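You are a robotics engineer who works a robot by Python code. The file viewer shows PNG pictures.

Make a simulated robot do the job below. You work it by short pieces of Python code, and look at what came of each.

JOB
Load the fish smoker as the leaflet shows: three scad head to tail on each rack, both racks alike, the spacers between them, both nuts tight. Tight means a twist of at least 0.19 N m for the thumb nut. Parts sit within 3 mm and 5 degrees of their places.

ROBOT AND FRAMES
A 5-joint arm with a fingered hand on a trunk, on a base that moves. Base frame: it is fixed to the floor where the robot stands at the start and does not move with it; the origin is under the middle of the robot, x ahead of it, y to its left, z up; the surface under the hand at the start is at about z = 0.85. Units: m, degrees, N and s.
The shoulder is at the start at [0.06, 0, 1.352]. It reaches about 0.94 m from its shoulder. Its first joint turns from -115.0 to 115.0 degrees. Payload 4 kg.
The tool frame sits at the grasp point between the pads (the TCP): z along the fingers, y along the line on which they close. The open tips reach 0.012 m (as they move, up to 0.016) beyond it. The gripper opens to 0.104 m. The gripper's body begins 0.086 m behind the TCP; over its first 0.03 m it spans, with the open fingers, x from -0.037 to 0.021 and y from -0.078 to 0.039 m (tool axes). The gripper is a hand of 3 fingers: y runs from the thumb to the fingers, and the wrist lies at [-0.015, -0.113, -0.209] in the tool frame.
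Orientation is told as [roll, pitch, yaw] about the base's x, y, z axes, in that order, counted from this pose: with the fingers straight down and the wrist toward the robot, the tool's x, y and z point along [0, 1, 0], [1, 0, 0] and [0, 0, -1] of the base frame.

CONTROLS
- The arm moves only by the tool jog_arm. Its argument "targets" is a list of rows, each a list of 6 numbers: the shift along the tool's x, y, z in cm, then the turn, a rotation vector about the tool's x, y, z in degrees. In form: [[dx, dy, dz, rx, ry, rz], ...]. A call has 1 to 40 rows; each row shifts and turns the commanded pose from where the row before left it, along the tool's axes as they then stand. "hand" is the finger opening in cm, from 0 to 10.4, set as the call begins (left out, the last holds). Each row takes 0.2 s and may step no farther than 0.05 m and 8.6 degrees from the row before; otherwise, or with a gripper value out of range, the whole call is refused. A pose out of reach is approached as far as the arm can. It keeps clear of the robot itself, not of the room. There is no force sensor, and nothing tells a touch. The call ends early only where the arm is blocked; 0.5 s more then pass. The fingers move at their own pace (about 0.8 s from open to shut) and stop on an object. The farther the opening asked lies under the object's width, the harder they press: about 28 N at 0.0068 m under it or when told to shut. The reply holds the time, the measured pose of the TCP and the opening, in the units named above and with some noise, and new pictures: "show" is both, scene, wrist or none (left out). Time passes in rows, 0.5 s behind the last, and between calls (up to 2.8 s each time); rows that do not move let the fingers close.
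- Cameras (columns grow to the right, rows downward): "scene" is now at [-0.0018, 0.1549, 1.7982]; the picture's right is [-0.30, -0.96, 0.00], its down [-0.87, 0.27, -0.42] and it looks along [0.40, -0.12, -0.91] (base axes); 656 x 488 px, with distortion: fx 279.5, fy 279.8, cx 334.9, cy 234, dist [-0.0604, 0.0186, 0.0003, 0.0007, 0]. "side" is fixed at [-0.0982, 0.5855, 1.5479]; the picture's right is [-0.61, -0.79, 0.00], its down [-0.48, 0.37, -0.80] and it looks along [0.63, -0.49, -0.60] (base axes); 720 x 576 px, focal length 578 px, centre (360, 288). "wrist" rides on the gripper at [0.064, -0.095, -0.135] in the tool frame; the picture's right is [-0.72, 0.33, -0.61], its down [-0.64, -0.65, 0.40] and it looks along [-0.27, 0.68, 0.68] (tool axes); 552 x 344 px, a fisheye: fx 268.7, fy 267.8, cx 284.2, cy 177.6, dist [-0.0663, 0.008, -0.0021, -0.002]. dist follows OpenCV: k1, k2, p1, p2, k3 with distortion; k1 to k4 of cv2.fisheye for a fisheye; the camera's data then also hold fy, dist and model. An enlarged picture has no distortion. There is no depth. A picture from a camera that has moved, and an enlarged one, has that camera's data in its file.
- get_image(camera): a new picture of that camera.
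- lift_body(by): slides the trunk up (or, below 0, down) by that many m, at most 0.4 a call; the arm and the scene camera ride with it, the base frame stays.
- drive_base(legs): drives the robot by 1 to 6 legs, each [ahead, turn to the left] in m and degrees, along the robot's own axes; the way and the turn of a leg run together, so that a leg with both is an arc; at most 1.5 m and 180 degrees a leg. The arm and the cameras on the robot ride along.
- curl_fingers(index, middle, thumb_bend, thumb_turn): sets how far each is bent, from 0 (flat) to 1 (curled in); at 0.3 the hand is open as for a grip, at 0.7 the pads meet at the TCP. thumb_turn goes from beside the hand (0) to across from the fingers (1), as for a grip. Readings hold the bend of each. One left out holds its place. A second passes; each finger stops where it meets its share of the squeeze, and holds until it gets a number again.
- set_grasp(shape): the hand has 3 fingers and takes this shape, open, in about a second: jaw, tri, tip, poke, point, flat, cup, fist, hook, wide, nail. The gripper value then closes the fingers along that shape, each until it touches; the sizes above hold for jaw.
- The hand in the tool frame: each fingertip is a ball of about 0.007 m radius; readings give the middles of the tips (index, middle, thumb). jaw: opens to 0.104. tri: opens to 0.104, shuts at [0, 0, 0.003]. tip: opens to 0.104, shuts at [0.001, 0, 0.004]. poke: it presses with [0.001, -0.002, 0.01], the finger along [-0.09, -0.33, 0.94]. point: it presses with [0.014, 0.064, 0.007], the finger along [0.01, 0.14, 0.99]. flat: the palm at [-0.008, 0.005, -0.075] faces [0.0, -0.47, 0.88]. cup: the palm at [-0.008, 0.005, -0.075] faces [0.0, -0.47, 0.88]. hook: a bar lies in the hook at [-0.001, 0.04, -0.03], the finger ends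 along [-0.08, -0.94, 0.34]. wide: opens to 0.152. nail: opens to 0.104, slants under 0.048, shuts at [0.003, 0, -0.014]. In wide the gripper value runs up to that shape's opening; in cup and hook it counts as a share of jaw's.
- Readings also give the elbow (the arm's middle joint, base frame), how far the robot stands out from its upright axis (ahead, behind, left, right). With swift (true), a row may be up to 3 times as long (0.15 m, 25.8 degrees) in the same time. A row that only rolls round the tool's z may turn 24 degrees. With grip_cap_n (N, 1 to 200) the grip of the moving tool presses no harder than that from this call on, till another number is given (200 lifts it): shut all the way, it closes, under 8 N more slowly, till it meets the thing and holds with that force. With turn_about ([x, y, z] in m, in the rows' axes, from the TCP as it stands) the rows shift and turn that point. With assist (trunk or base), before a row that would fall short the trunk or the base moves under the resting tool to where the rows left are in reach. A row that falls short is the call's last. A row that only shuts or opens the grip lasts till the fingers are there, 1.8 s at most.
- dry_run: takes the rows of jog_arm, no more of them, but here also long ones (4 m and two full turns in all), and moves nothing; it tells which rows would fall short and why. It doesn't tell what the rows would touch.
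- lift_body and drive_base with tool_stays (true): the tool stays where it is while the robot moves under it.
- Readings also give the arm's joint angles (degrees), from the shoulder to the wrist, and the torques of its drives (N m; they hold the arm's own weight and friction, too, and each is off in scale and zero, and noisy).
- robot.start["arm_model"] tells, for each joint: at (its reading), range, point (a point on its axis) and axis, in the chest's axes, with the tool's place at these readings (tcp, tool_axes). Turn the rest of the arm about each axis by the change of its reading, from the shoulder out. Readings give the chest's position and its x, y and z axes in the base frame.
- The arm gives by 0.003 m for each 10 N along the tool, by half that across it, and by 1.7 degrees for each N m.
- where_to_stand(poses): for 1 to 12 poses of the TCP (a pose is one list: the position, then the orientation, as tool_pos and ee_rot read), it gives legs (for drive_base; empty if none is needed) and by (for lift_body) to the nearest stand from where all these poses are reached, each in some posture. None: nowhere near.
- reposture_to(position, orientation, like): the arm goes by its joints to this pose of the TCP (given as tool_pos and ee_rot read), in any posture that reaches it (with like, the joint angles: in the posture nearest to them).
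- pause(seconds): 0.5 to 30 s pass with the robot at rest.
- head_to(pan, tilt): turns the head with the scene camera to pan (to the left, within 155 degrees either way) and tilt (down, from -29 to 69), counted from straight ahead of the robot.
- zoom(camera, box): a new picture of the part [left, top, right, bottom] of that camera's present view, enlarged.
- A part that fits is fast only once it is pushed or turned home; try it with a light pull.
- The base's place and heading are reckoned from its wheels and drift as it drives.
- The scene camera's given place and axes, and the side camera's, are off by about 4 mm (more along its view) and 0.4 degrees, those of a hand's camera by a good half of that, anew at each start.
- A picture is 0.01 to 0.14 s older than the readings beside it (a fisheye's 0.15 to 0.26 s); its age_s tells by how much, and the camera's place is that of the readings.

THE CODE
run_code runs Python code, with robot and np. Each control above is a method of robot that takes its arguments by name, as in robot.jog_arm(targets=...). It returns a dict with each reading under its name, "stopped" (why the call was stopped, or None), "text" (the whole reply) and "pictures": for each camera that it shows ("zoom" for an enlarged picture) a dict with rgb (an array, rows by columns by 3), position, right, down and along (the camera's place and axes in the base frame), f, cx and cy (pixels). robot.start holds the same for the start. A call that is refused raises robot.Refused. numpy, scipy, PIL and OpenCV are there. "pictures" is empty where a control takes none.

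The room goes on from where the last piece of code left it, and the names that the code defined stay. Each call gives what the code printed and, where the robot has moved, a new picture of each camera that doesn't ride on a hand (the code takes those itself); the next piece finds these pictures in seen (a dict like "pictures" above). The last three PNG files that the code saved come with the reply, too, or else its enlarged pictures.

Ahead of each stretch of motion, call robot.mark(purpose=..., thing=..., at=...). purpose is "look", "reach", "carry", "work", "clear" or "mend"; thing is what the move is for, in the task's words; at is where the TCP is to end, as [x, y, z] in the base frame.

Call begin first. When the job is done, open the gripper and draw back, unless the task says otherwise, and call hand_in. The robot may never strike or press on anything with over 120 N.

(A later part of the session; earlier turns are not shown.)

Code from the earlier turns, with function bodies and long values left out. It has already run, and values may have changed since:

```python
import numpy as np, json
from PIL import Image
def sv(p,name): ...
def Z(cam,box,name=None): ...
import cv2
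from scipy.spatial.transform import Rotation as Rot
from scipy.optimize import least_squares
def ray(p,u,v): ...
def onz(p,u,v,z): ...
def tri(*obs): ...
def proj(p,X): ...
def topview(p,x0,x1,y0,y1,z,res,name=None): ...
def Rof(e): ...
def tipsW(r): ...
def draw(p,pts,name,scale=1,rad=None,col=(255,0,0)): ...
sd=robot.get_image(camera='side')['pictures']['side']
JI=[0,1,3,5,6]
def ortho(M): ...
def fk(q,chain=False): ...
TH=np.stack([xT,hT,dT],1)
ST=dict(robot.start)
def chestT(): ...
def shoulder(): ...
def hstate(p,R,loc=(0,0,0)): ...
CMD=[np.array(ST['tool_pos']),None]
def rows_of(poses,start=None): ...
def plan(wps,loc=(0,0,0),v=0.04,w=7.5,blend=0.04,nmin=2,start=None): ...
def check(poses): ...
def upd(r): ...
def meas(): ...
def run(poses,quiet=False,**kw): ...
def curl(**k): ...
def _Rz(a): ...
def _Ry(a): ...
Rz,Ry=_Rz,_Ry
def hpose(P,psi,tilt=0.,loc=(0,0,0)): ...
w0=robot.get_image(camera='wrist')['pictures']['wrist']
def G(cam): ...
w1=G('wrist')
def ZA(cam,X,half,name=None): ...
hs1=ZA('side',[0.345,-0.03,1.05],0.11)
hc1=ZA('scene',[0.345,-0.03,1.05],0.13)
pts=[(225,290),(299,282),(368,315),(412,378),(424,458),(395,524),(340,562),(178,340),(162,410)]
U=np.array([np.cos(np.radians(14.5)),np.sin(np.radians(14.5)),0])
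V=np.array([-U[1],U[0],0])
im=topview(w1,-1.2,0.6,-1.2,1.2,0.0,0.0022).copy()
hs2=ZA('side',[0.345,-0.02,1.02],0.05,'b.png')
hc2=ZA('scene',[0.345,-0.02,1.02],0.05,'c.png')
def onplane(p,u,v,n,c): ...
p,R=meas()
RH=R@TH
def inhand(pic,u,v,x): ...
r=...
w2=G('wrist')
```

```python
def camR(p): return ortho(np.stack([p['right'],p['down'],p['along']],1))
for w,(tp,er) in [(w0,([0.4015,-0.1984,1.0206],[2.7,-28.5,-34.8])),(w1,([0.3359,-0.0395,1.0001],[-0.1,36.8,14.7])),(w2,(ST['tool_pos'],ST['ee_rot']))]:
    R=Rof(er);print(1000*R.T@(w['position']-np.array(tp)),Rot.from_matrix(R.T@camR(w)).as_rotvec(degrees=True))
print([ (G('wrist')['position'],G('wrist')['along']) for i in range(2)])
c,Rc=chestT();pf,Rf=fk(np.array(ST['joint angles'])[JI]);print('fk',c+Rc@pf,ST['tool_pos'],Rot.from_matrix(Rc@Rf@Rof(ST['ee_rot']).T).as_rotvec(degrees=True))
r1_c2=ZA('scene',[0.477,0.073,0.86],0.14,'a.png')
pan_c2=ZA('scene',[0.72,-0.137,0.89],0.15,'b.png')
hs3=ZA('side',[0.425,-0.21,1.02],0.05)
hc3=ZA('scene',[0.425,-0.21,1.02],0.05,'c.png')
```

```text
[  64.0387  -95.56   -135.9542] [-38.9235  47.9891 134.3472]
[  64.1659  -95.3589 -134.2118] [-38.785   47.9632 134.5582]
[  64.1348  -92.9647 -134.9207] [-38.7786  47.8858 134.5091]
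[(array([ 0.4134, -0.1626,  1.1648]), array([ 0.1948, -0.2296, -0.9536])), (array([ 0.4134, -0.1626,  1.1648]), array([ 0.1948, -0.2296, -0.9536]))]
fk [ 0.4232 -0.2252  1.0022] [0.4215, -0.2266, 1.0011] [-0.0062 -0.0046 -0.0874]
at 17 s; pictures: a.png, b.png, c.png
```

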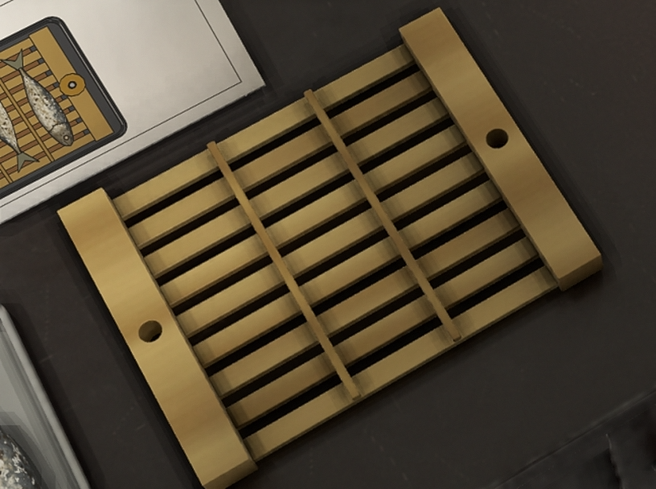

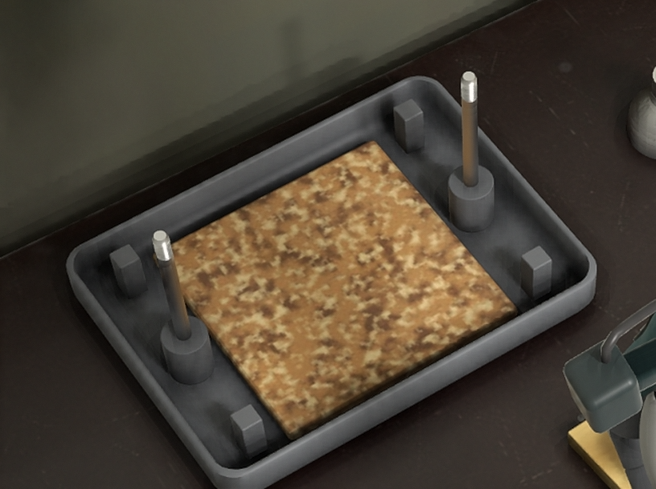

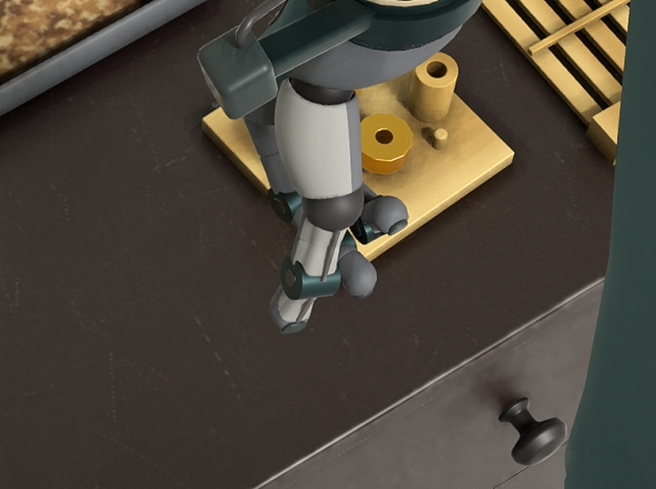

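```python
r1_w2=Z('wrist',[80,0,250,106],'a.png');print({a:b for a,b in r1_w2.items() if a!='rgb'},r1_w2['rgb'].shape)
pan_w2=Z('wrist',[285,0,475,118],'b.png')
f_w2=Z('wrist',[205,160,365,260],'c.png')
```

```text
{'position': array([ 0.4134, -0.1626,  1.1648]), 'right': array([ 0.7783, -0.5554,  0.2928]), 'down': array([-0.5968, -0.7992,  0.0705]), 'along': array([ 0.1948, -0.2296, -0.9536]), 'f': 419.9, 'cx': 607.2, 'cy': 599.1, 'age_s': 0.241} (552, 552, 3)
at 17 s; pictures: a.png, b.png, c.png
```

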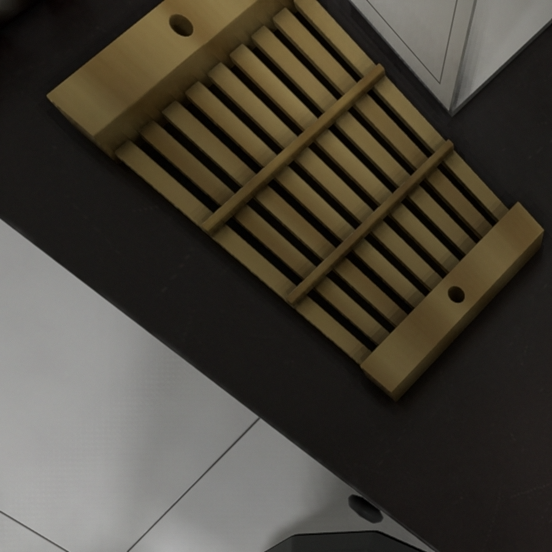

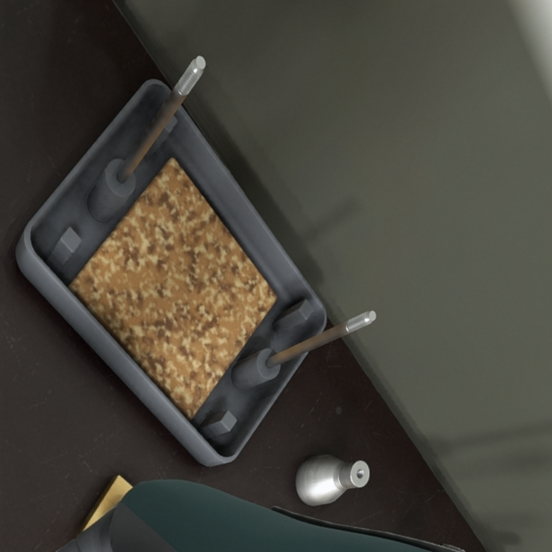

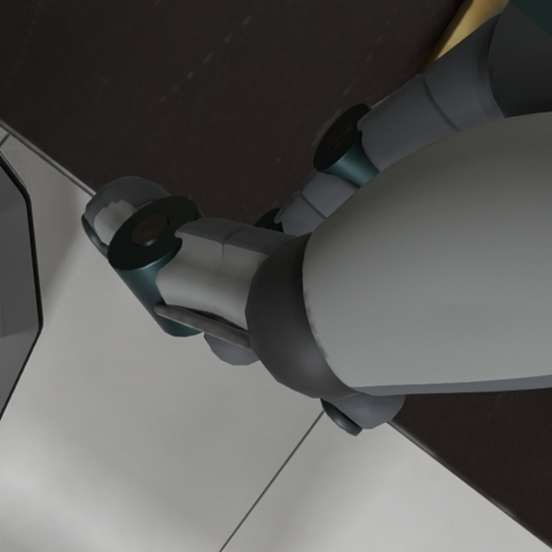

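```python
TCAM=np.array([64.1,-94.7,-135.0])/1000;RCAM=Rot.from_rotvec([-38.82,47.95,134.47],degrees=True).as_matrix()
def toolfromcam(w):
    R=camR(w)@RCAM.T; return np.array(w['position'])-R@TCAM,R
def corr(p,x,odo=None):
    """camera corrected in its own axes by x=(t mm, r deg); odo=(dx,dy mm,dyaw deg) world shift"""
    R=camR(p);pos=np.array(p['position'])+R@np.array(x[:3])/1000;R=R@Rot.from_rotvec(x[3:6],degrees=True).as_matrix()
    if odo is not None:
        Q=Rz(odo[2]);pos=Q@pos+np.array([odo[0],odo[1],0])/1000;R=Q@R
    q=dict(p);q.update(position=pos,right=R[:,0],down=R[:,1],along=R[:,2]);return q
h=lambda u,v:((u-.5)/2,(v-.5)/2)
OBS={
'holeL':[('r1_s',216,384),('r1_c',161,315),('r1_c2',150,331),('r1_w2',181,25),('w1',*h(482,30))],
'holeR':[('r1_s',489,138),('r1_c',462,153),('r1_c2',497,138),('r1_w2',456,294),('w1',*h(680,207))],
'Lbo':[('r1_s',33,312),('r1_c',71,209),('r1_c2',58,211)],
'Lfo':[('r1_s',376,499),('r1_c',220,447),('r1_w2',47,95)],
'Lfi':[('r1_s',411,463),('r1_c',258,429),('r1_c2',256,466),('r1_w2',93,137)],
'Rbi':[('r1_s',317,82),('r1_c',368,54),('r1_c2',401,27),('r1_w2',520,202)],
'Rbo':[('r1_s',349,54),('r1_c',403,38),('r1_c2',438,8),('r1_w2',543,230)],
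'Rfo':[('r1_s',673,201),('r1_c',561,257),('r1_c2',601,255),('r1_w2',391,397)],
'Rfi':[('r1_s',642,232),('r1_c',526,276),('r1_c2',560,277),('r1_w2',360,366)],
'rodL':[('pan_s',239,228),('pan_c',129,158),('pan_c2',161,235),('pan_w2',200,63),('w0',*h(200,135)),('w1',*h(930,130))],
'rodR':[('pan_s',477,61),('pan_c',323,59),('pan_c2',469,76),('pan_w2',372,316),('w0',*h(364,197)),('w1',*h(1007,283))],
'pBL':[('pan_s',120,342),('pan_c',87,173),('pan_c2',124,255)],
'pFL':[('pan_s',361,438),('pan_c',173,279),('pan_c2',246,416),('pan_w2',70,240)],
'pBR':[('pan_s',353,175),('pan_c',267,81),('pan_c2',407,109),('pan_w2',306,309)],
'pFR':[('pan_s',584,256),('pan_c',358,179),('pan_c2',537,256),('pan_w2',226,421)]}
KIND={'r1_s':('side',0),'pan_s':('side',0),'hs2':('side',0),'hs3':('side',0),'r1_c':('scene',1),'pan_c':('scene',1),'hc2':('scene',1),'r1_c2':('scene',0),'pan_c2':('scene',0),'hc3':('scene',0),'r1_w2':('wrist',0),'pan_w2':('wrist',0),'f_w2':('wrist',0),'w0':('wrist',1),'w1':('wrist',1)}
ft=np.array(ST['fingertips'])
def tipsat(w,ft):
    p,R=toolfromcam(w);return p+np.array(ft)@R.T
t1=tipsat(w1,ft);t2=tipsat(w2,ft)
FIX=[(t1[0],1,'hs2',437,343),(t1[1],1,'hs2',462,208),(t1[2],1,'hs2',352,412),(t1[0],1,'hc2',364,284),(t1[1],1,'hc2',391,233),(t1[2],1,'hc2',304,314),(t2[2],0,'hc3',291,309),(t2[0],0,'hc3',356,272),(t2[1],0,'hc3',386,213)]
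def cams(x):
    C={'side':x[0:6],'scene':x[6:12],'wrist':x[12:18]};odo=x[18:21]
    return {n:corr(globals()[n],C[k],odo if o else None) for n,(k,o) in KIND.items()}
names=list(OBS);X0=np.array([tri(*[(globals()[n],u,v) for n,u,v in OBS[k]])[0] for k in names])
def res(x):
    C=cams(x);X=x[21:].reshape(-1,3);out=[]
    for k,P in zip(names,X):
        for n,u,v in OBS[k]: out+=list((proj(C[n],P)[0]-[u,v])/1.0)
    for P,o,n,u,v in FIX:
        if o: P=Rz(x[20])@P+np.r_[x[18:20],0]/1000
        out+=list((proj(C[n],P)[0]-[u,v])/3)
    out+=list(x[:21]/np.r_[6,6,6,.6,.6,.6, 4,4,6,.4,.4,.4, 2,2,3,.25,.25,.25, 6,6,.6])
    return np.array(out)
f=least_squares(res,np.r_[np.zeros(21),X0.ravel()],loss='soft_l1',x_scale=np.r_[np.ones(21),np.full(X0.size,1e-3)])
XB=f.x[:21];print(np.round(XB[:18].reshape(3,6),2),XB[18:],'rms',np.sqrt(np.mean(f.fun**2)))
PT=dict(zip(names,f.x[21:].reshape(-1,3)))
for k in PT: print(k,PT[k])
print(np.linalg.norm(PT['holeL']-PT['holeR']),np.linalg.norm(PT['rodL']-PT['rodR']))
C=cams(f.x);draw(C['hs3'],t2,'a.png',1,.007);draw(C['f_w2'],t2,'b.png',1,.007);draw(C['hc3'],t2,'c.png',1,.007)
```

```text
[[ 2.9  -3.39 -3.39 -0.15 -0.28  0.08]
 [-1.07 -0.42  2.9   0.29  0.07 -0.23]
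 [-0.4  -0.28  0.52 -0.07 -0.07  0.12]] [ 1.4207  1.2878 -0.0617] rms 1.1409044325714512
holeL [0.4631 0.1555 0.8644]
holeR [ 0.5074 -0.0132  0.8639]
Lbo [0.534 0.185 0.864]
Lfo [0.3868 0.146  0.8647]
Lfi [0.3916 0.1255 0.8637]
Rbi [0.5792 0.0157 0.8625]
Rbo [ 0.5829 -0.0044  0.864 ]
Rfo [ 0.4363 -0.0433  0.8636]
Rfi [ 0.4315 -0.0225  0.863 ]
rodL [ 0.7062 -0.0555  0.9527]
rodR [ 0.7546 -0.2228  0.9526]
pBL [ 0.7636 -0.0383  0.8781]
pFL [ 0.6485 -0.0722  0.8774]
pBR [ 0.8127 -0.2053  0.8774]
pFR [ 0.6984 -0.2403  0.8759]
0.17444809114051005 0.1741872463443488
at 17 s; pictures: a.png, b.png, c.png
```

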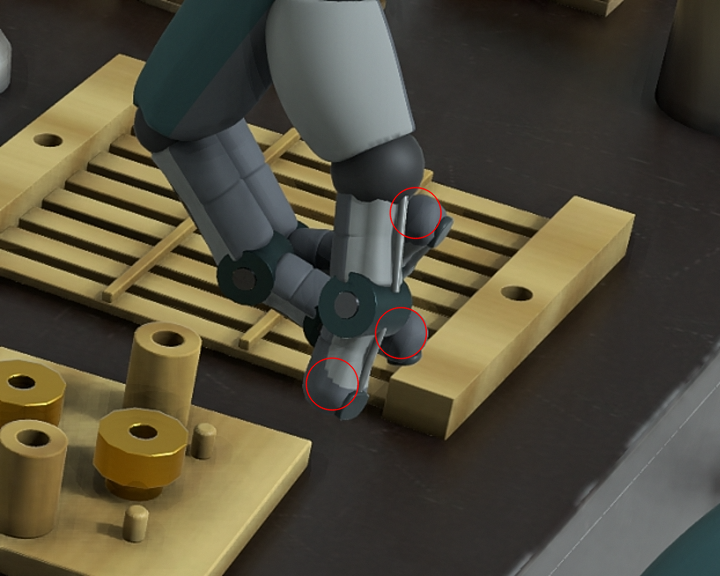

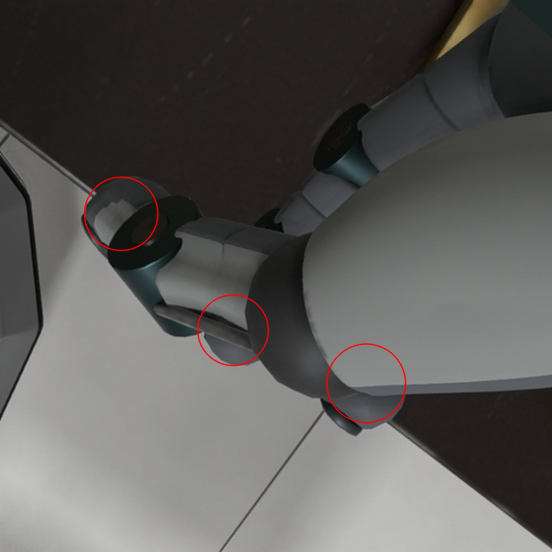

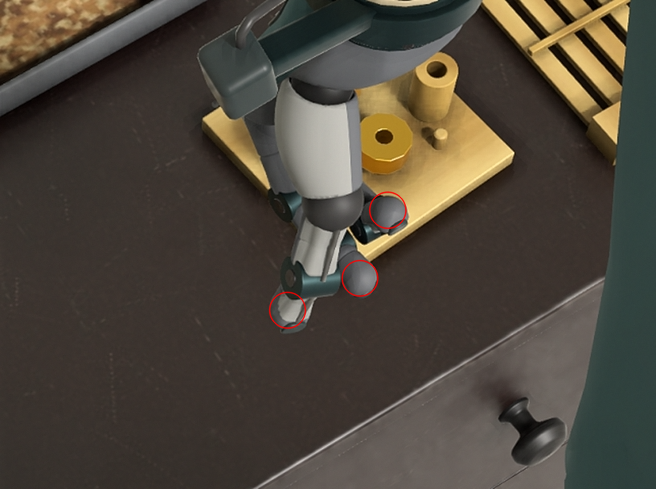

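```python
from scipy.ndimage import map_coordinates, gaussian_filter
def CC(p,kind): return corr(p,{'side':XB[0:6],'scene':XB[6:12],'wrist':XB[12:18]}[kind])
def box_edges(lo,hi,step,top_only=False):
    lo=np.array(lo,float);hi=np.array(hi,float);P=[];T=[]
    for ax in range(3):
        o=[i for i in range(3) if i!=ax];n=step[ax]
        if n==0: continue
        for s0 in(0,1):
            for s1 in(0,1):
                if top_only and (ax==2 or s1==0): continue
                for t in (np.arange(n)+.7)/(n+.4):
                    q=np.zeros(3);q[ax]=lo[ax]+t*(hi[ax]-lo[ax]);q[o[0]]=(lo,hi)[s0][o[0]];q[o[1]]=(lo,hi)[s1][o[1]]
                    P.append(q);T.append(np.eye(3)[ax])
    return P,T
RD=dict(hs=87.,bi=77.,bo=97.,bl=75.5,bh=16.,hr=4.,sp=16.3,sw=5.6,sz=8.,dv=25.5,dw=1.7,dz=11.,dl=70.)
def rack_model(D=None,slats=True):
    D=D or RD;P=[];T=[];B=[]
    for s in(-1,1):
        a=sorted([s*D['bi'],s*D['bo']]);lo=[a[0],-D['bl'],0];hi=[a[1],D['bl'],D['bh']];B.append((lo,hi))
        p,t=box_edges(lo,hi,(4,20,3))
        for pp,tt in zip(p,t):
            if pp[2]>0.1: P.append(pp);T.append(tt)
        for th in np.linspace(0,2*np.pi,16,endpoint=False):
            P.append([s*D['hs']+D['hr']*np.cos(th),D['hr']*np.sin(th),D['bh']]);T.append([-np.sin(th),np.cos(th),0])
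        lo=[s*D['dv']-D['dw'],-D['dl'],D['sz']];hi=[s*D['dv']+D['dw'],D['dl'],D['dz']];B.append((lo,hi))
        if slats: p,t=box_edges(lo,hi,(1,9,0),True);P+=p;T+=t
    for i in range(-4,5):
        lo=[-D['bi'],i*D['sp']-D['sw'],D['sz']-4];hi=[D['bi'],i*D['sp']+D['sw'],D['sz']];B.append((lo,hi))
        if slats: p,t=box_edges(lo,hi,(8,0,0),True);P+=p;T+=t
    return np.array(P)/1000,np.array(T,float),np.array(B)/1000
def visible(P,B,c):
    d=c-P;d/=np.linalg.norm(d,axis=1)[:,None];o=P+d*2e-4;vis=np.ones(len(P),bool)
    for lo,hi in B:
        t0=(lo+1e-5-o)/d;t1=(hi-1e-5-o)/d
        vis&=~(np.maximum(np.minimum(t0,t1).max(1),0)<np.maximum(t0,t1).min(1))
    return vis
def find_edges(p,Xw,Tw,rng_mm,thr=5.,mask=None):
    uv=proj(p,Xw);t=proj(p,Xw+Tw*1e-4)-uv;t/=np.linalg.norm(t,axis=1)[:,None]+1e-12;n=np.stack([-t[:,1],t[:,0]],1)
    if '_g' not in p: p['_g']=gaussian_filter(p['rgb'].astype(float),(.8,.8,0))
    H,W=p['rgb'].shape[:2];sc=p['f']/np.median((Xw-p['position'])@p['along'])/1000
    R=max(2.5,rng_mm*sc);s=np.arange(-R-.5,R+.51,.25);prof=0
    for k in(-1.5,0,1.5):
        q=uv[:,None]+n[:,None]*s[None,:,None]+k*t[:,None]
        prof=prof+np.stack([map_coordinates(p['_g'][...,c],[q[...,1],q[...,0]],order=1,mode='nearest') for c in range(3)],-1)/3
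    g=np.linalg.norm(prof[:,4:]-prof[:,:-4],axis=2);s=s[2:-2]
    pk=(g[:,1:-1]>=g[:,:-2])&(g[:,1:-1]>g[:,2:])
    sco=np.where(pk,np.sqrt(g[:,1:-1])*np.exp(-.5*(s[1:-1]/(R*.7))**2),0);i=sco.argmax(1)+1;j=np.arange(len(i))
    a,b,c=g[j,i-1],g[j,i],g[j,i+1];off=s[i]+.25*.5*(a-c)/np.minimum(a-2*b+c,-1e-9)
    ok=(sco.max(1)>0)&(b>thr)&(uv[:,0]>R)&(uv[:,0]<W-R)&(uv[:,1]>R)&(uv[:,1]<H-R)&((Xw-p['position'])@p['along']>0.02)
    if mask is not None: ok&=mask
    return ok,uv+n*off[:,None],n,sc
def pose6(x): return np.array(x[:3]),Rz(x[3])@Rot.from_rotvec([x[4],x[5],0],degrees=True).as_matrix()
def overlay(p,Xw,name=None,ok=None,scale=1.5):
    im=cv2.resize(p['rgb'],None,fx=scale,fy=scale,interpolation=cv2.INTER_CUBIC)
    for i,q in enumerate(proj(p,Xw)):
        if np.abs(q).max()<5000: cv2.circle(im,tuple(int(round(((a+.5)*scale-.5)*16)) for a in q),20,(255,0,0) if ok is None or ok[i] else (0,120,255),-1,cv2.LINE_AA,4)
    if name: Image.fromarray(im).save(name)
    return im
def fit_rack(pics,x,dims=(),free=(0,1,2,3),rngs=(2.5,1.5,1,.7),slats=True,show=True,maskf=None):
    x=np.array(x,float);free=list(free);D=dict(RD)
    for rg in rngs:
        P,T,B=rack_model(D,slats);t,R=pose6(x);E=[]
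        for p in pics:
            m=visible(P,B,R.T@(p['position']-t))
            if maskf: m&=maskf(p,P@R.T+t)
            E.append((m,)+find_edges(p,P@R.T+t,T@R.T,rg,mask=m))
        def unpack(y):
            xx=x.copy();xx[free]=y[:len(free)];DD=dict(D);DD.update(zip(dims,y[len(free):]));return xx,DD
        def rs(y):
            xx,DD=unpack(y);PP=rack_model(DD,slats)[0] if dims else P;t,R=pose6(xx);Xw=PP@R.T+t
            return np.concatenate([((proj(p,Xw[ok])-uv[ok])*n[ok]).sum(1)/sc for p,(m,ok,uv,n,sc) in zip(pics,E) if ok.any()])
        y0=np.r_[x[free],[D[k] for k in dims]]
        f=least_squares(rs,y0,loss='cauchy',f_scale=rg/4,x_scale=np.r_[np.array([1e-3,1e-3,1e-3,.5,.5,.5])[free],np.ones(len(dims))]);x,D=unpack(f.x)
    print('rack',x,'n',[int(e[1].sum()) for e in E],'med res mm %.2f'%np.median(np.abs(f.fun)),{k:round(D[k],2) for k in dims})
    if show:
        P=rack_model(D,slats)[0];t,R=pose6(x)
        for p,e,nm in zip(pics,E,'abc'): overlay(p,(P@R.T+t)[e[0]],nm+'.png',e[1][e[0]])
    return x,D
c=(PT['holeL']+PT['holeR'])/2;d=PT['holeL']-PT['holeR']
# rack frame: x along the slats (to the left), y along the bars
x1=[c[0],c[1],0.848,np.degrees(np.arctan2(d[1],d[0])),0,0]
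x1,D=fit_rack([C['r1_s'],C['r1_c2'],C['r1_w2'],C['r1_c']],x1,dims=('hs','bi','bo','bl','hr','sp','sw','sz','dv','dw','dz','dl'))
```

```text
rack [  0.4851   0.0712   0.8484 104.6136   0.       0.    ] n [308, 322, 277, 306] med res mm 0.12 {'hs': np.float64(87.11), 'bi': np.float64(76.06), 'bo': np.float64(98.08), 'bl': np.float64(76.23), 'hr': np.float64(5.02), 'sp': np.float64(17.06), 'sw': np.float64(5.41), 'sz': np.float64(6.05), 'dv': np.float64(25.02), 'dw': np.float64(1.77), 'dz': np.float64(9.84), 'dl': np.float64(72.94)}
at 17 s; pictures: a.png, b.png, c.png
```

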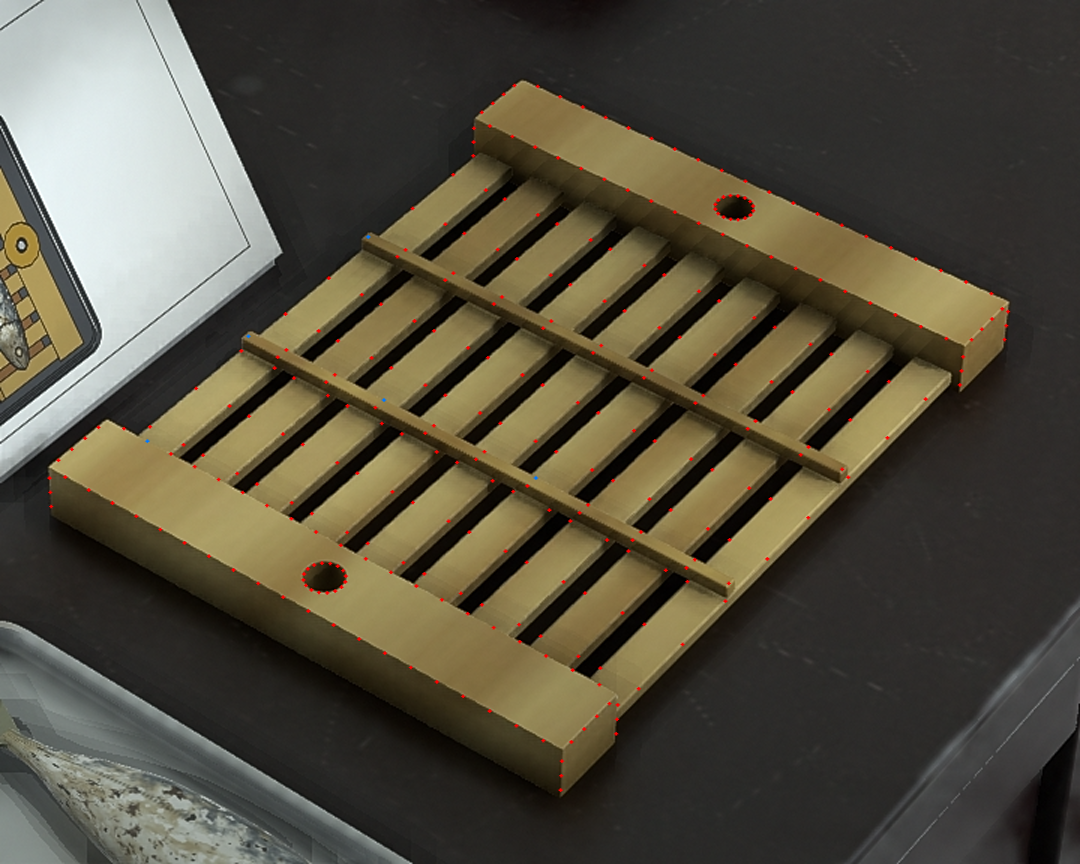

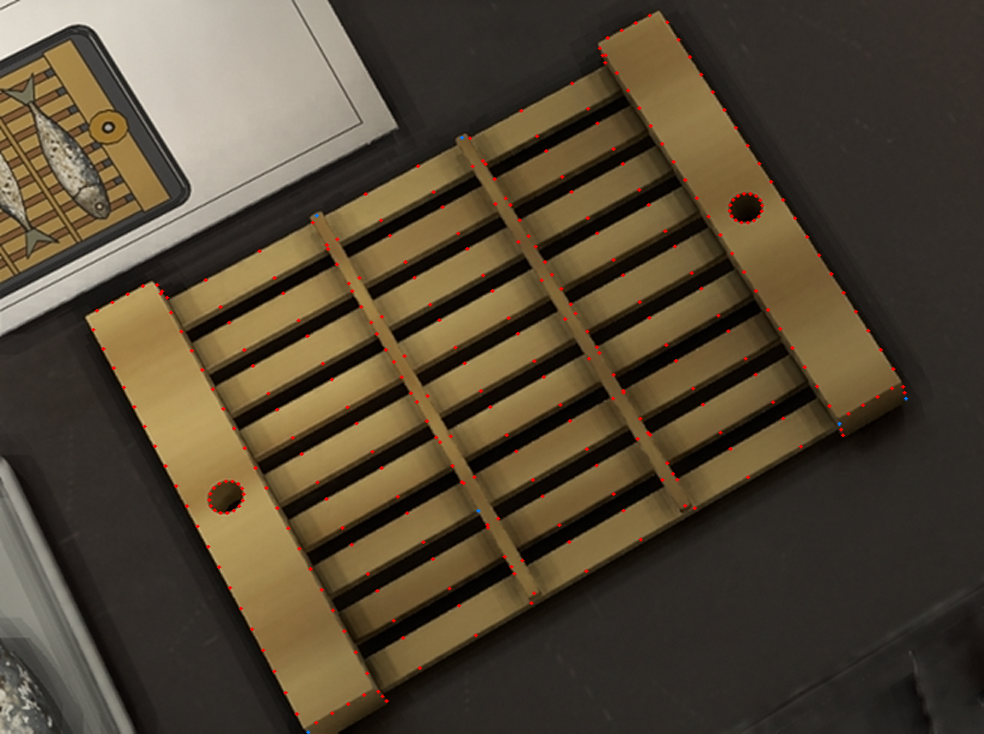

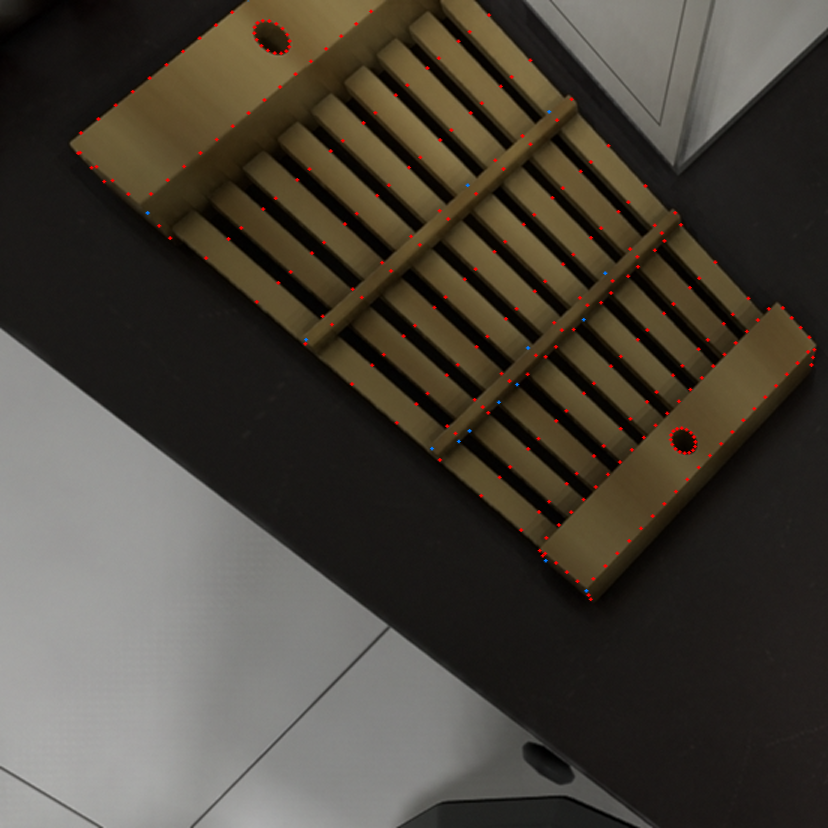

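```python
RD.update(hs=87.,bi=76.,bo=98.,bl=76.,hr=5.,sp=17.,sw=5.45,sz=6.,dv=25.,dw=1.75,dz=9.8,dl=73.)
def sync():
    w=G('wrist');p,R=toolfromcam(w);return p,R
CMD[0],CMD[1]=sync()
print(hstate(*CMD))
t,R=pose6(x1);holeR=t+R@np.array([-.087,0,.016]);psi1=x1[3]-90
robot.mark(purpose='reach',thing='lower rack',at=[0.515,-0.036,0.858])
r=curl(index=0.73,middle=0.74,thumb_bend=0.78,thumb_turn=0.5)
LH=np.array([23.3,-16,-6.2])/1000
ps=plan([(holeR+[0,-0.03,0.10],psi1,0),(holeR+[0,0,0.028],psi1,0)],loc=LH+[.003,0,0]);check(ps)
r=run(ps)
p,R=sync();print('cam-based err',1000*(p-CMD[0]),Rot.from_matrix(R@CMD[1].T).as_rotvec(degrees=True),ST['bend'],1000*np.array(ST['fingertips'])@TH)
g_w=Z('wrist',[150,90,370,290]);g_s=ZA('side',holeR+[0,0,0.02],0.075);g_c=ZA('scene',holeR+[0,0,0.02],0.09)
tw=p+np.array(ST['fingertips'])@R.T
draw(CC(g_w,'wrist'),tw,'a.png',1.5,.007);draw(CC(g_s,'side'),tw,'b.png',1,.007);draw(CC(g_c,'scene'),tw,'c.png',1,.007)
```

```text
(array([ 0.4226, -0.2263,  1.    ]), np.float64(13.376091341662818), np.float64(-0.0589488730657954), {'az': np.float64(-9.59179570549857), 'roll': np.float64(22.967887047161387), 'lat': np.float64(-0.01576725427528367), 'reach': np.float64(0.3174837971396665)})
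bend [0.73, 0.75, 0.77, 0.74] stopped None xhd mm [[4.6, 0.6, 0.6], [-10.3, 0.9, -5.3], [37.7, 10.0, -2.6]]
n 9 reach 0.323..0.454 roll [21. -4.] az [-7. 18.]
t 20.3 stopped None pos [ 0.5288 -0.0334  0.886 ] err mm [-0.3  1.  -0.2] deg [ 0.02 -0.1  -0.21] q [-19.9  45.6 111.3  23.1   4.2] chest [0.0879, -0.1786, 1.224]
cam-based err [-1.2995 -0.3345  0.4604] [ 0.026   0.0665 -0.1129] [0.73, 0.74, 0.78, 0.57] [[  4.6      0.5787   0.5612]
 [-10.0001   1.3897  -4.3367]
 [ 51.8998  16.3975  -7.8044]]
at 20 s; pictures: scene, side, a.png, b.png, c.png
```

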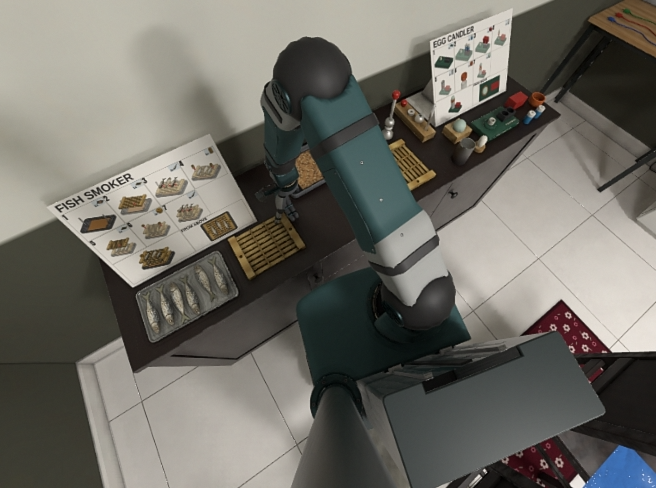

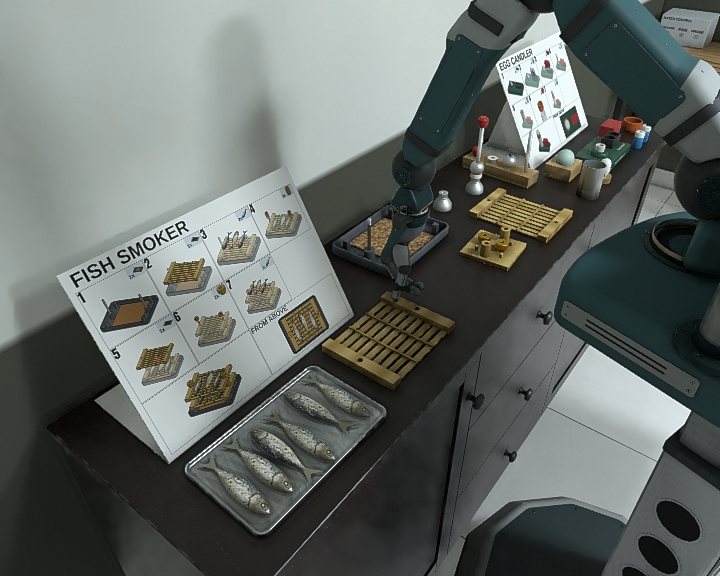

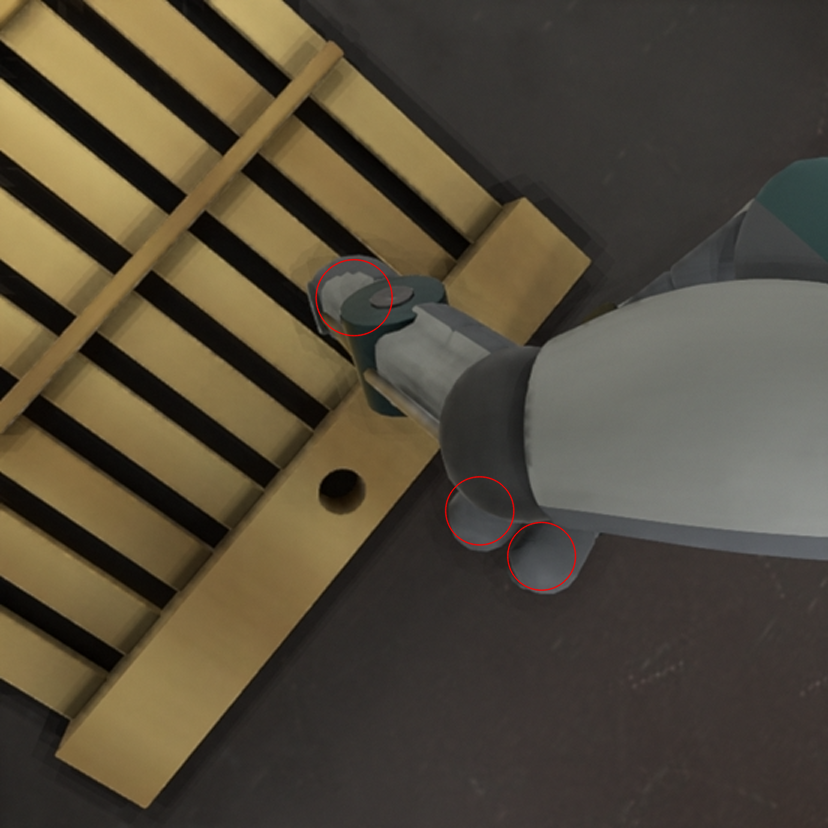

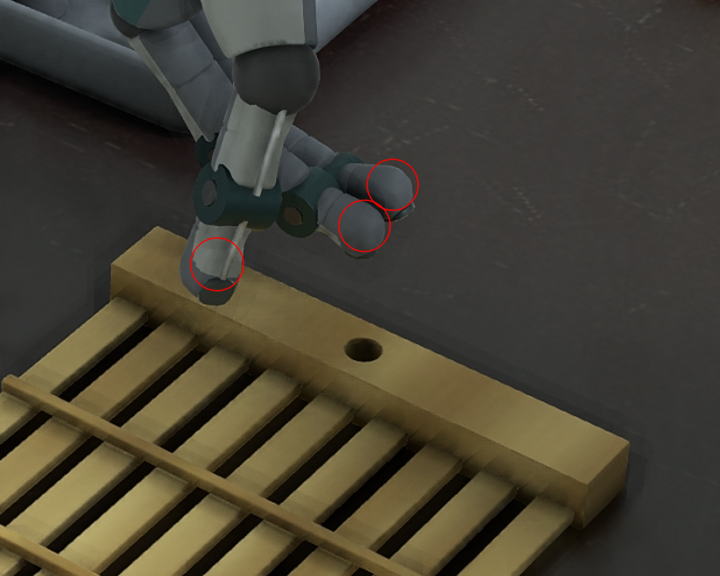

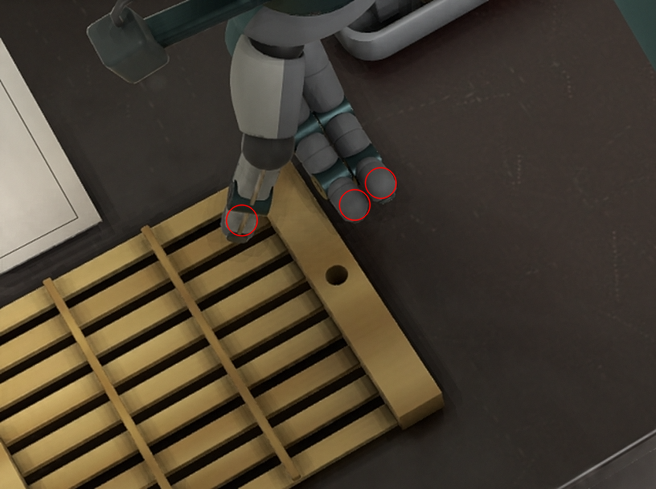

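```python
g_w2=Z('wrist',[90,30,400,320])
for nm,pp in [('wrist',CC(g_w2,'wrist')),('wrist near',CC(g_w,'wrist')),('side',CC(g_s,'side')),('scene',CC(g_c,'scene'))]:
    print(nm,end=' ');xx,_=fit_rack([pp],x1,show=(nm=='wrist'),free=(0,1,2,3) if 'wrist' in nm else (0,1,3))
draw(CC(g_s,'side'),tw,'b.png',2,.007)
draw(CC(g_c,'scene'),tw,'c.png',2,.007)
```

```text
wrist rack [  0.4848   0.0695   0.8489 104.739    0.       0.    ] n [240] med res mm 0.10 {}
wrist near rack [  0.4849   0.0693   0.8487 104.6927   0.       0.    ] n [132] med res mm 0.10 {}
side rack [  0.485    0.0712   0.8484 104.5839   0.       0.    ] n [139] med res mm 0.10 {}
scene rack [  0.4848   0.071    0.8484 104.6058   0.       0.    ] n [217] med res mm 0.12 {}
at 20 s; pictures: a.png, b.png, c.png
```

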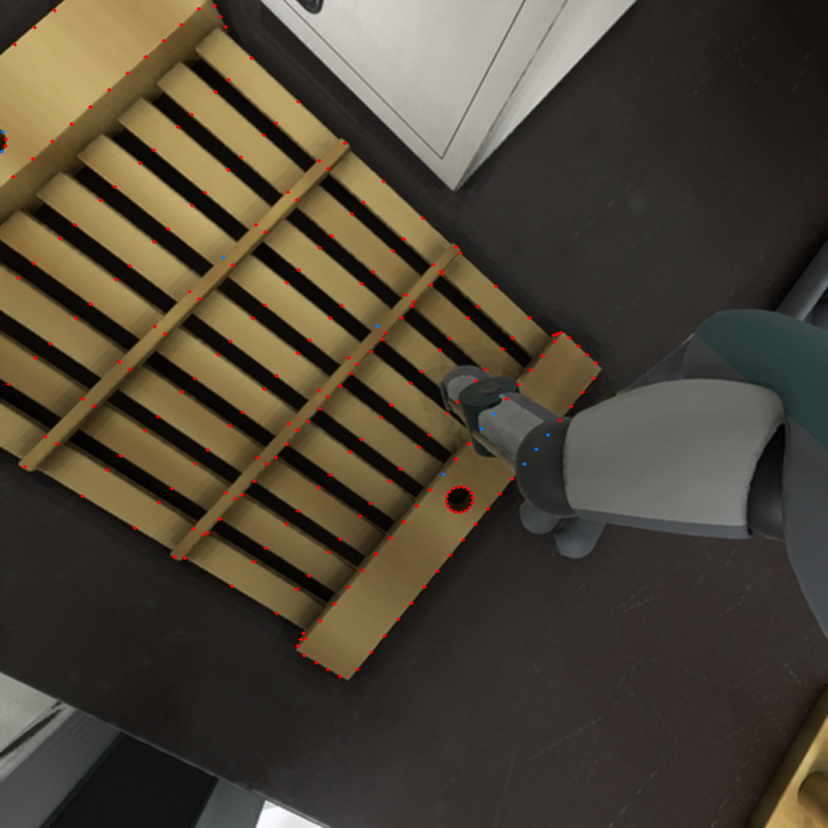

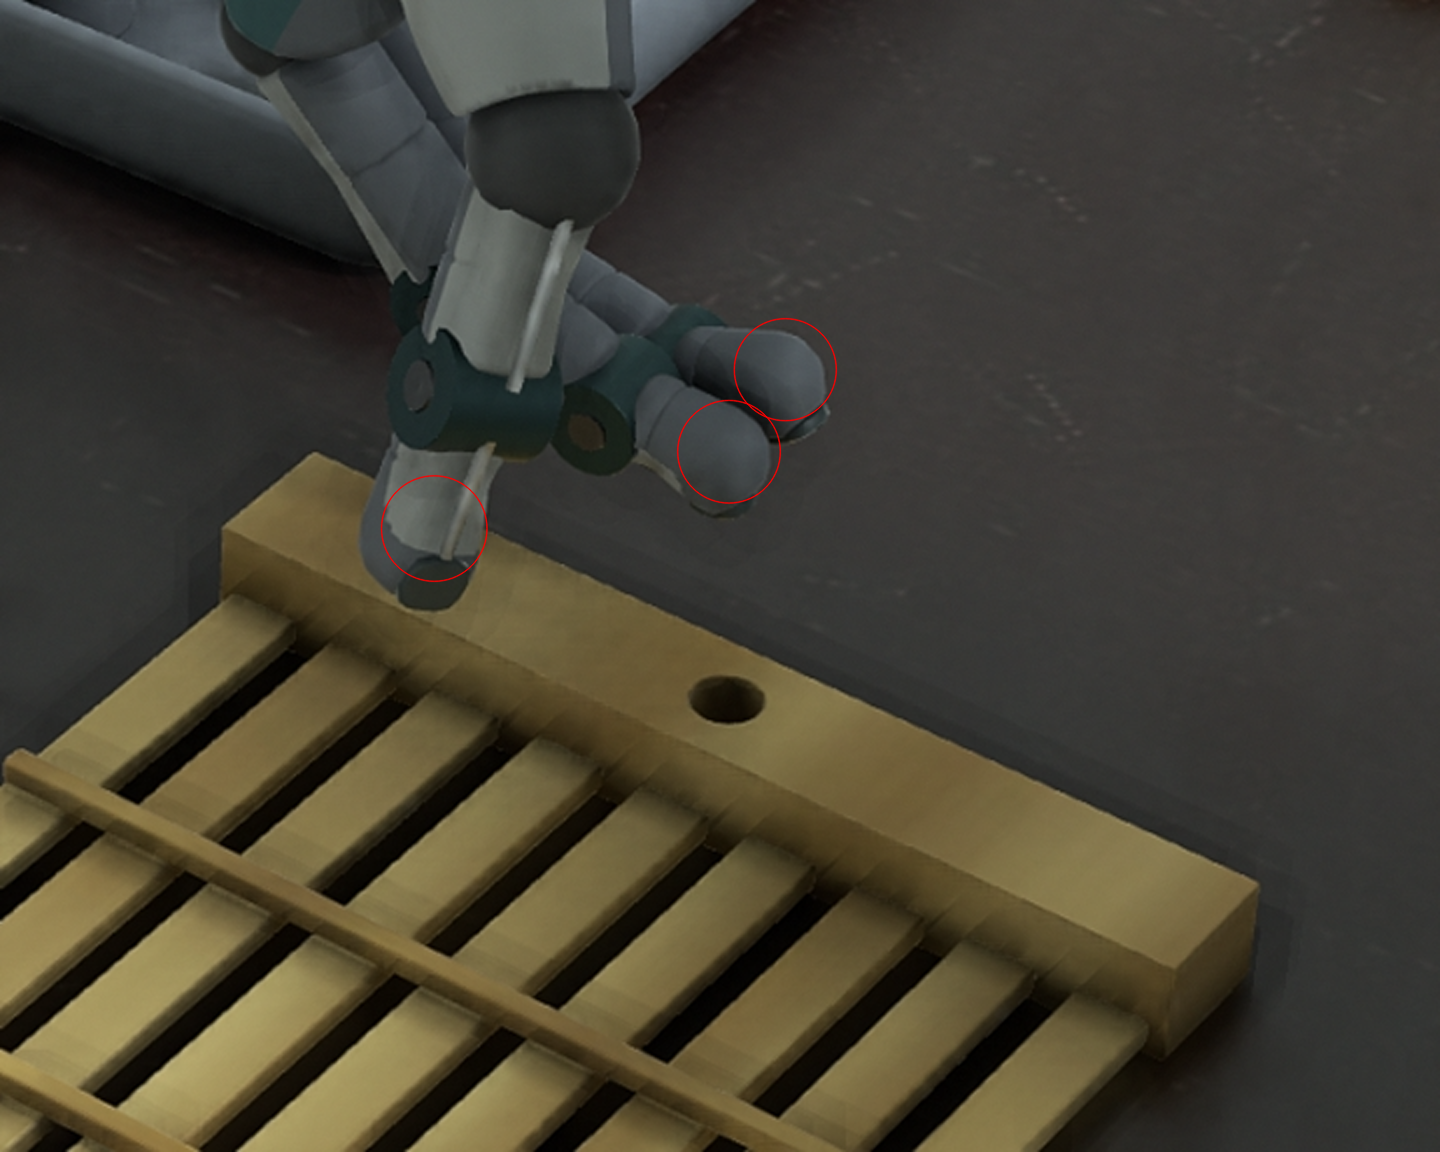

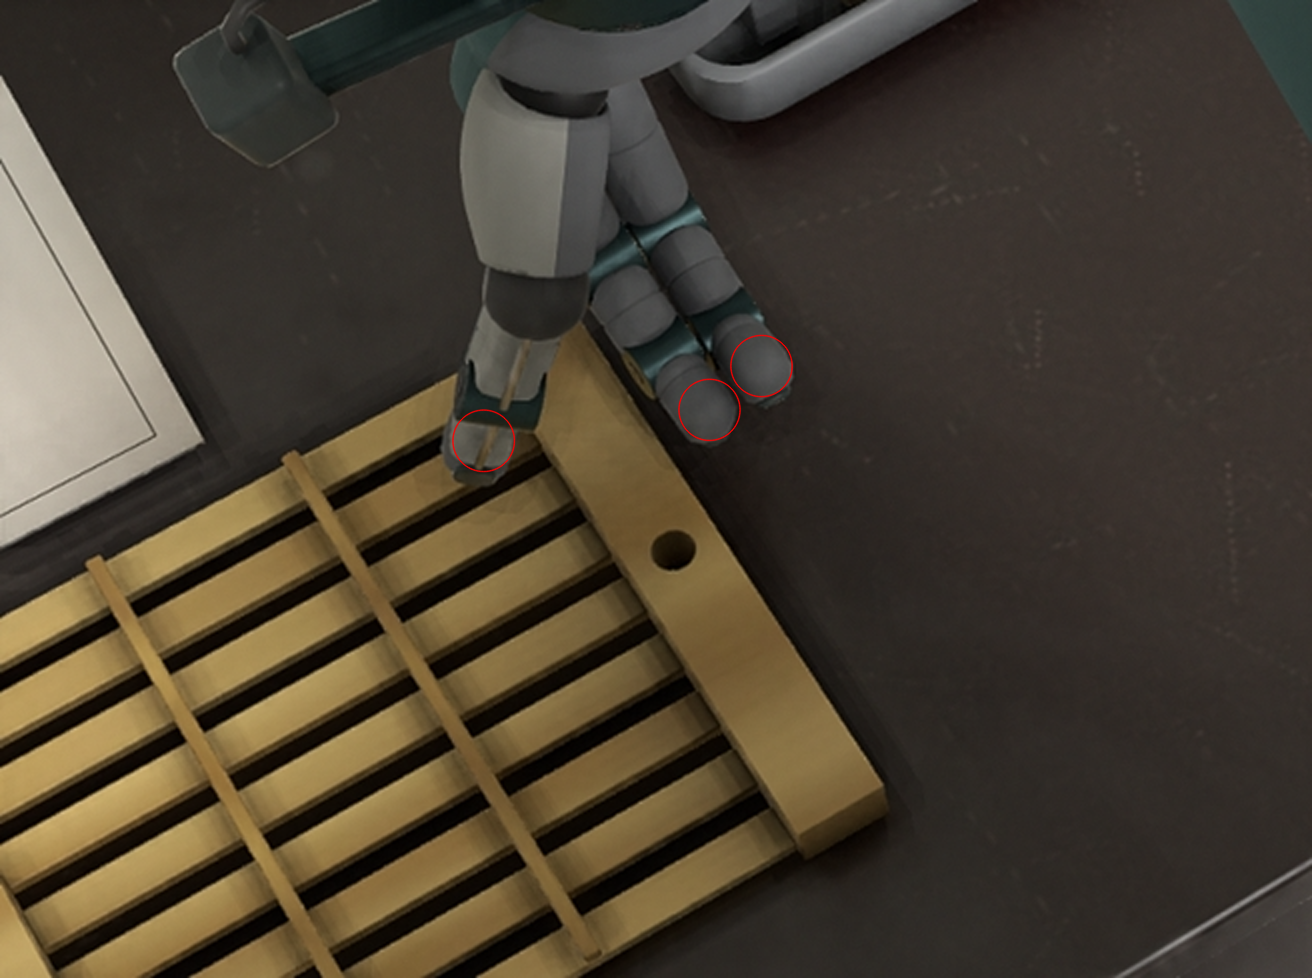

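```python
def rel_target(Pw,psi,loc,camp=None):
    """pose to command so that hand point loc comes to Pw, with Pw measured in the last wrist picture"""
    p,R=camp or sync(); dp=CMD[0]-p; dy=hstate(*CMD)[1]-hstate(p,R)[1]
    return np.array(Pw)+dp,psi+dy
x1w,_=fit_rack([CC(g_w2,'wrist'),CC(g_w,'wrist')],x1,show=False)
t,R=pose6(x1w);hR=t+R@np.array([-.087,0,.016])
LH=np.array([24.0,-15,-5.0])/1000
Pt,pt=rel_target(hR,x1w[3]-90,LH)
ex=Rz(pt)@np.array([0,1.,0])
ps=plan([(Pt-ex*.0025+[0,0,.006],pt,0),(Pt,pt,0)],loc=LH,v=0.012,blend=0.004);check(ps)
r=run(ps)
r=curl(thumb_turn=0.75)
print(r['text'])
def snap(X,hs=0.06,hc=0.08,wbox=[150,90,370,290],tips=True):
    global g_w,g_s,g_c
    p,R=sync()
    g_w=CC(Z('wrist',wbox),'wrist');g_s=CC(ZA('side',X,hs),'side');g_c=CC(ZA('scene',X,hc),'scene')
    tw=p+np.array(ST['fingertips'])@R.T
    for q,n,s in((g_w,'a',1.4),(g_s,'b',1.2),(g_c,'c',1.3)):
        if tips: draw(q,tw,n+'.png',s,.007)
        else: Image.fromarray(cv2.resize(q['rgb'],None,fx=s,fy=s,interpolation=cv2.INTER_CUBIC)).save(n+'.png')
snap(hR+[0.01,0,0.01])
```

```text
rack [  0.4848   0.0694   0.8489 104.7475   0.       0.    ] n [240, 133] med res mm 0.11 {}
n 5 reach 0.454..0.461 roll [-4. -4.] az [18. 19.]
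t 21.8 stopped None pos [ 0.529  -0.0331  0.8594] err mm [ 0.1  0.7 -0. ] deg [-0.03  0.1   0.04] q [-20.   49.8 109.6  20.7   3.8] chest [0.0878, -0.1786, 1.224]
bend [0.73, 0.73, 0.71, 0.81] stopped None xhd mm [[4.6, -0.3, 0.8], [-10.2, -0.0, -1.8], [38.5, 5.9, -2.4]]
time_s: 23.1
tool_pos: [0.5289, -0.0328, 0.8621]
ee_rot: [0.0, 36.8, 14.6]
width: 0.0189
shape: fingers
bend: [0.73, 0.73, 0.71, 0.81]
fingertips: [[0.0046, 0.0002, 0.0008], [-0.0102, -0.0011, -0.0014], [0.0385, 0.0033, -0.0055]]
joint angles: [-20.0, 49.5, 0.0, 109.9, 0.0, 20.4, 4.1]
joint torques: [0.16, -14.8, 0.01, -3.95, 0.15, -0.47, -0.14]
elbow: [0.4146, -0.0926, 1.4167]
trunk travel left (down, up): [-0.735, 0.255]
robot x, y, heading: [0.0881, -0.1788, -1.4]
stands out: [0.53, 0.286, 0.326, 0.326]
chest position: [0.0875, -0.1791, 1.224]
chest axes: [[0.9997, -0.0226, 0.0004], [0.0226, 0.9997, 0.0003], [-0.0004, -0.0003, 1.0]]
head pan, tilt: [-17.2, 65.3]
at 23 s; pictures: scene, side, a.png, b.png, c.png
```

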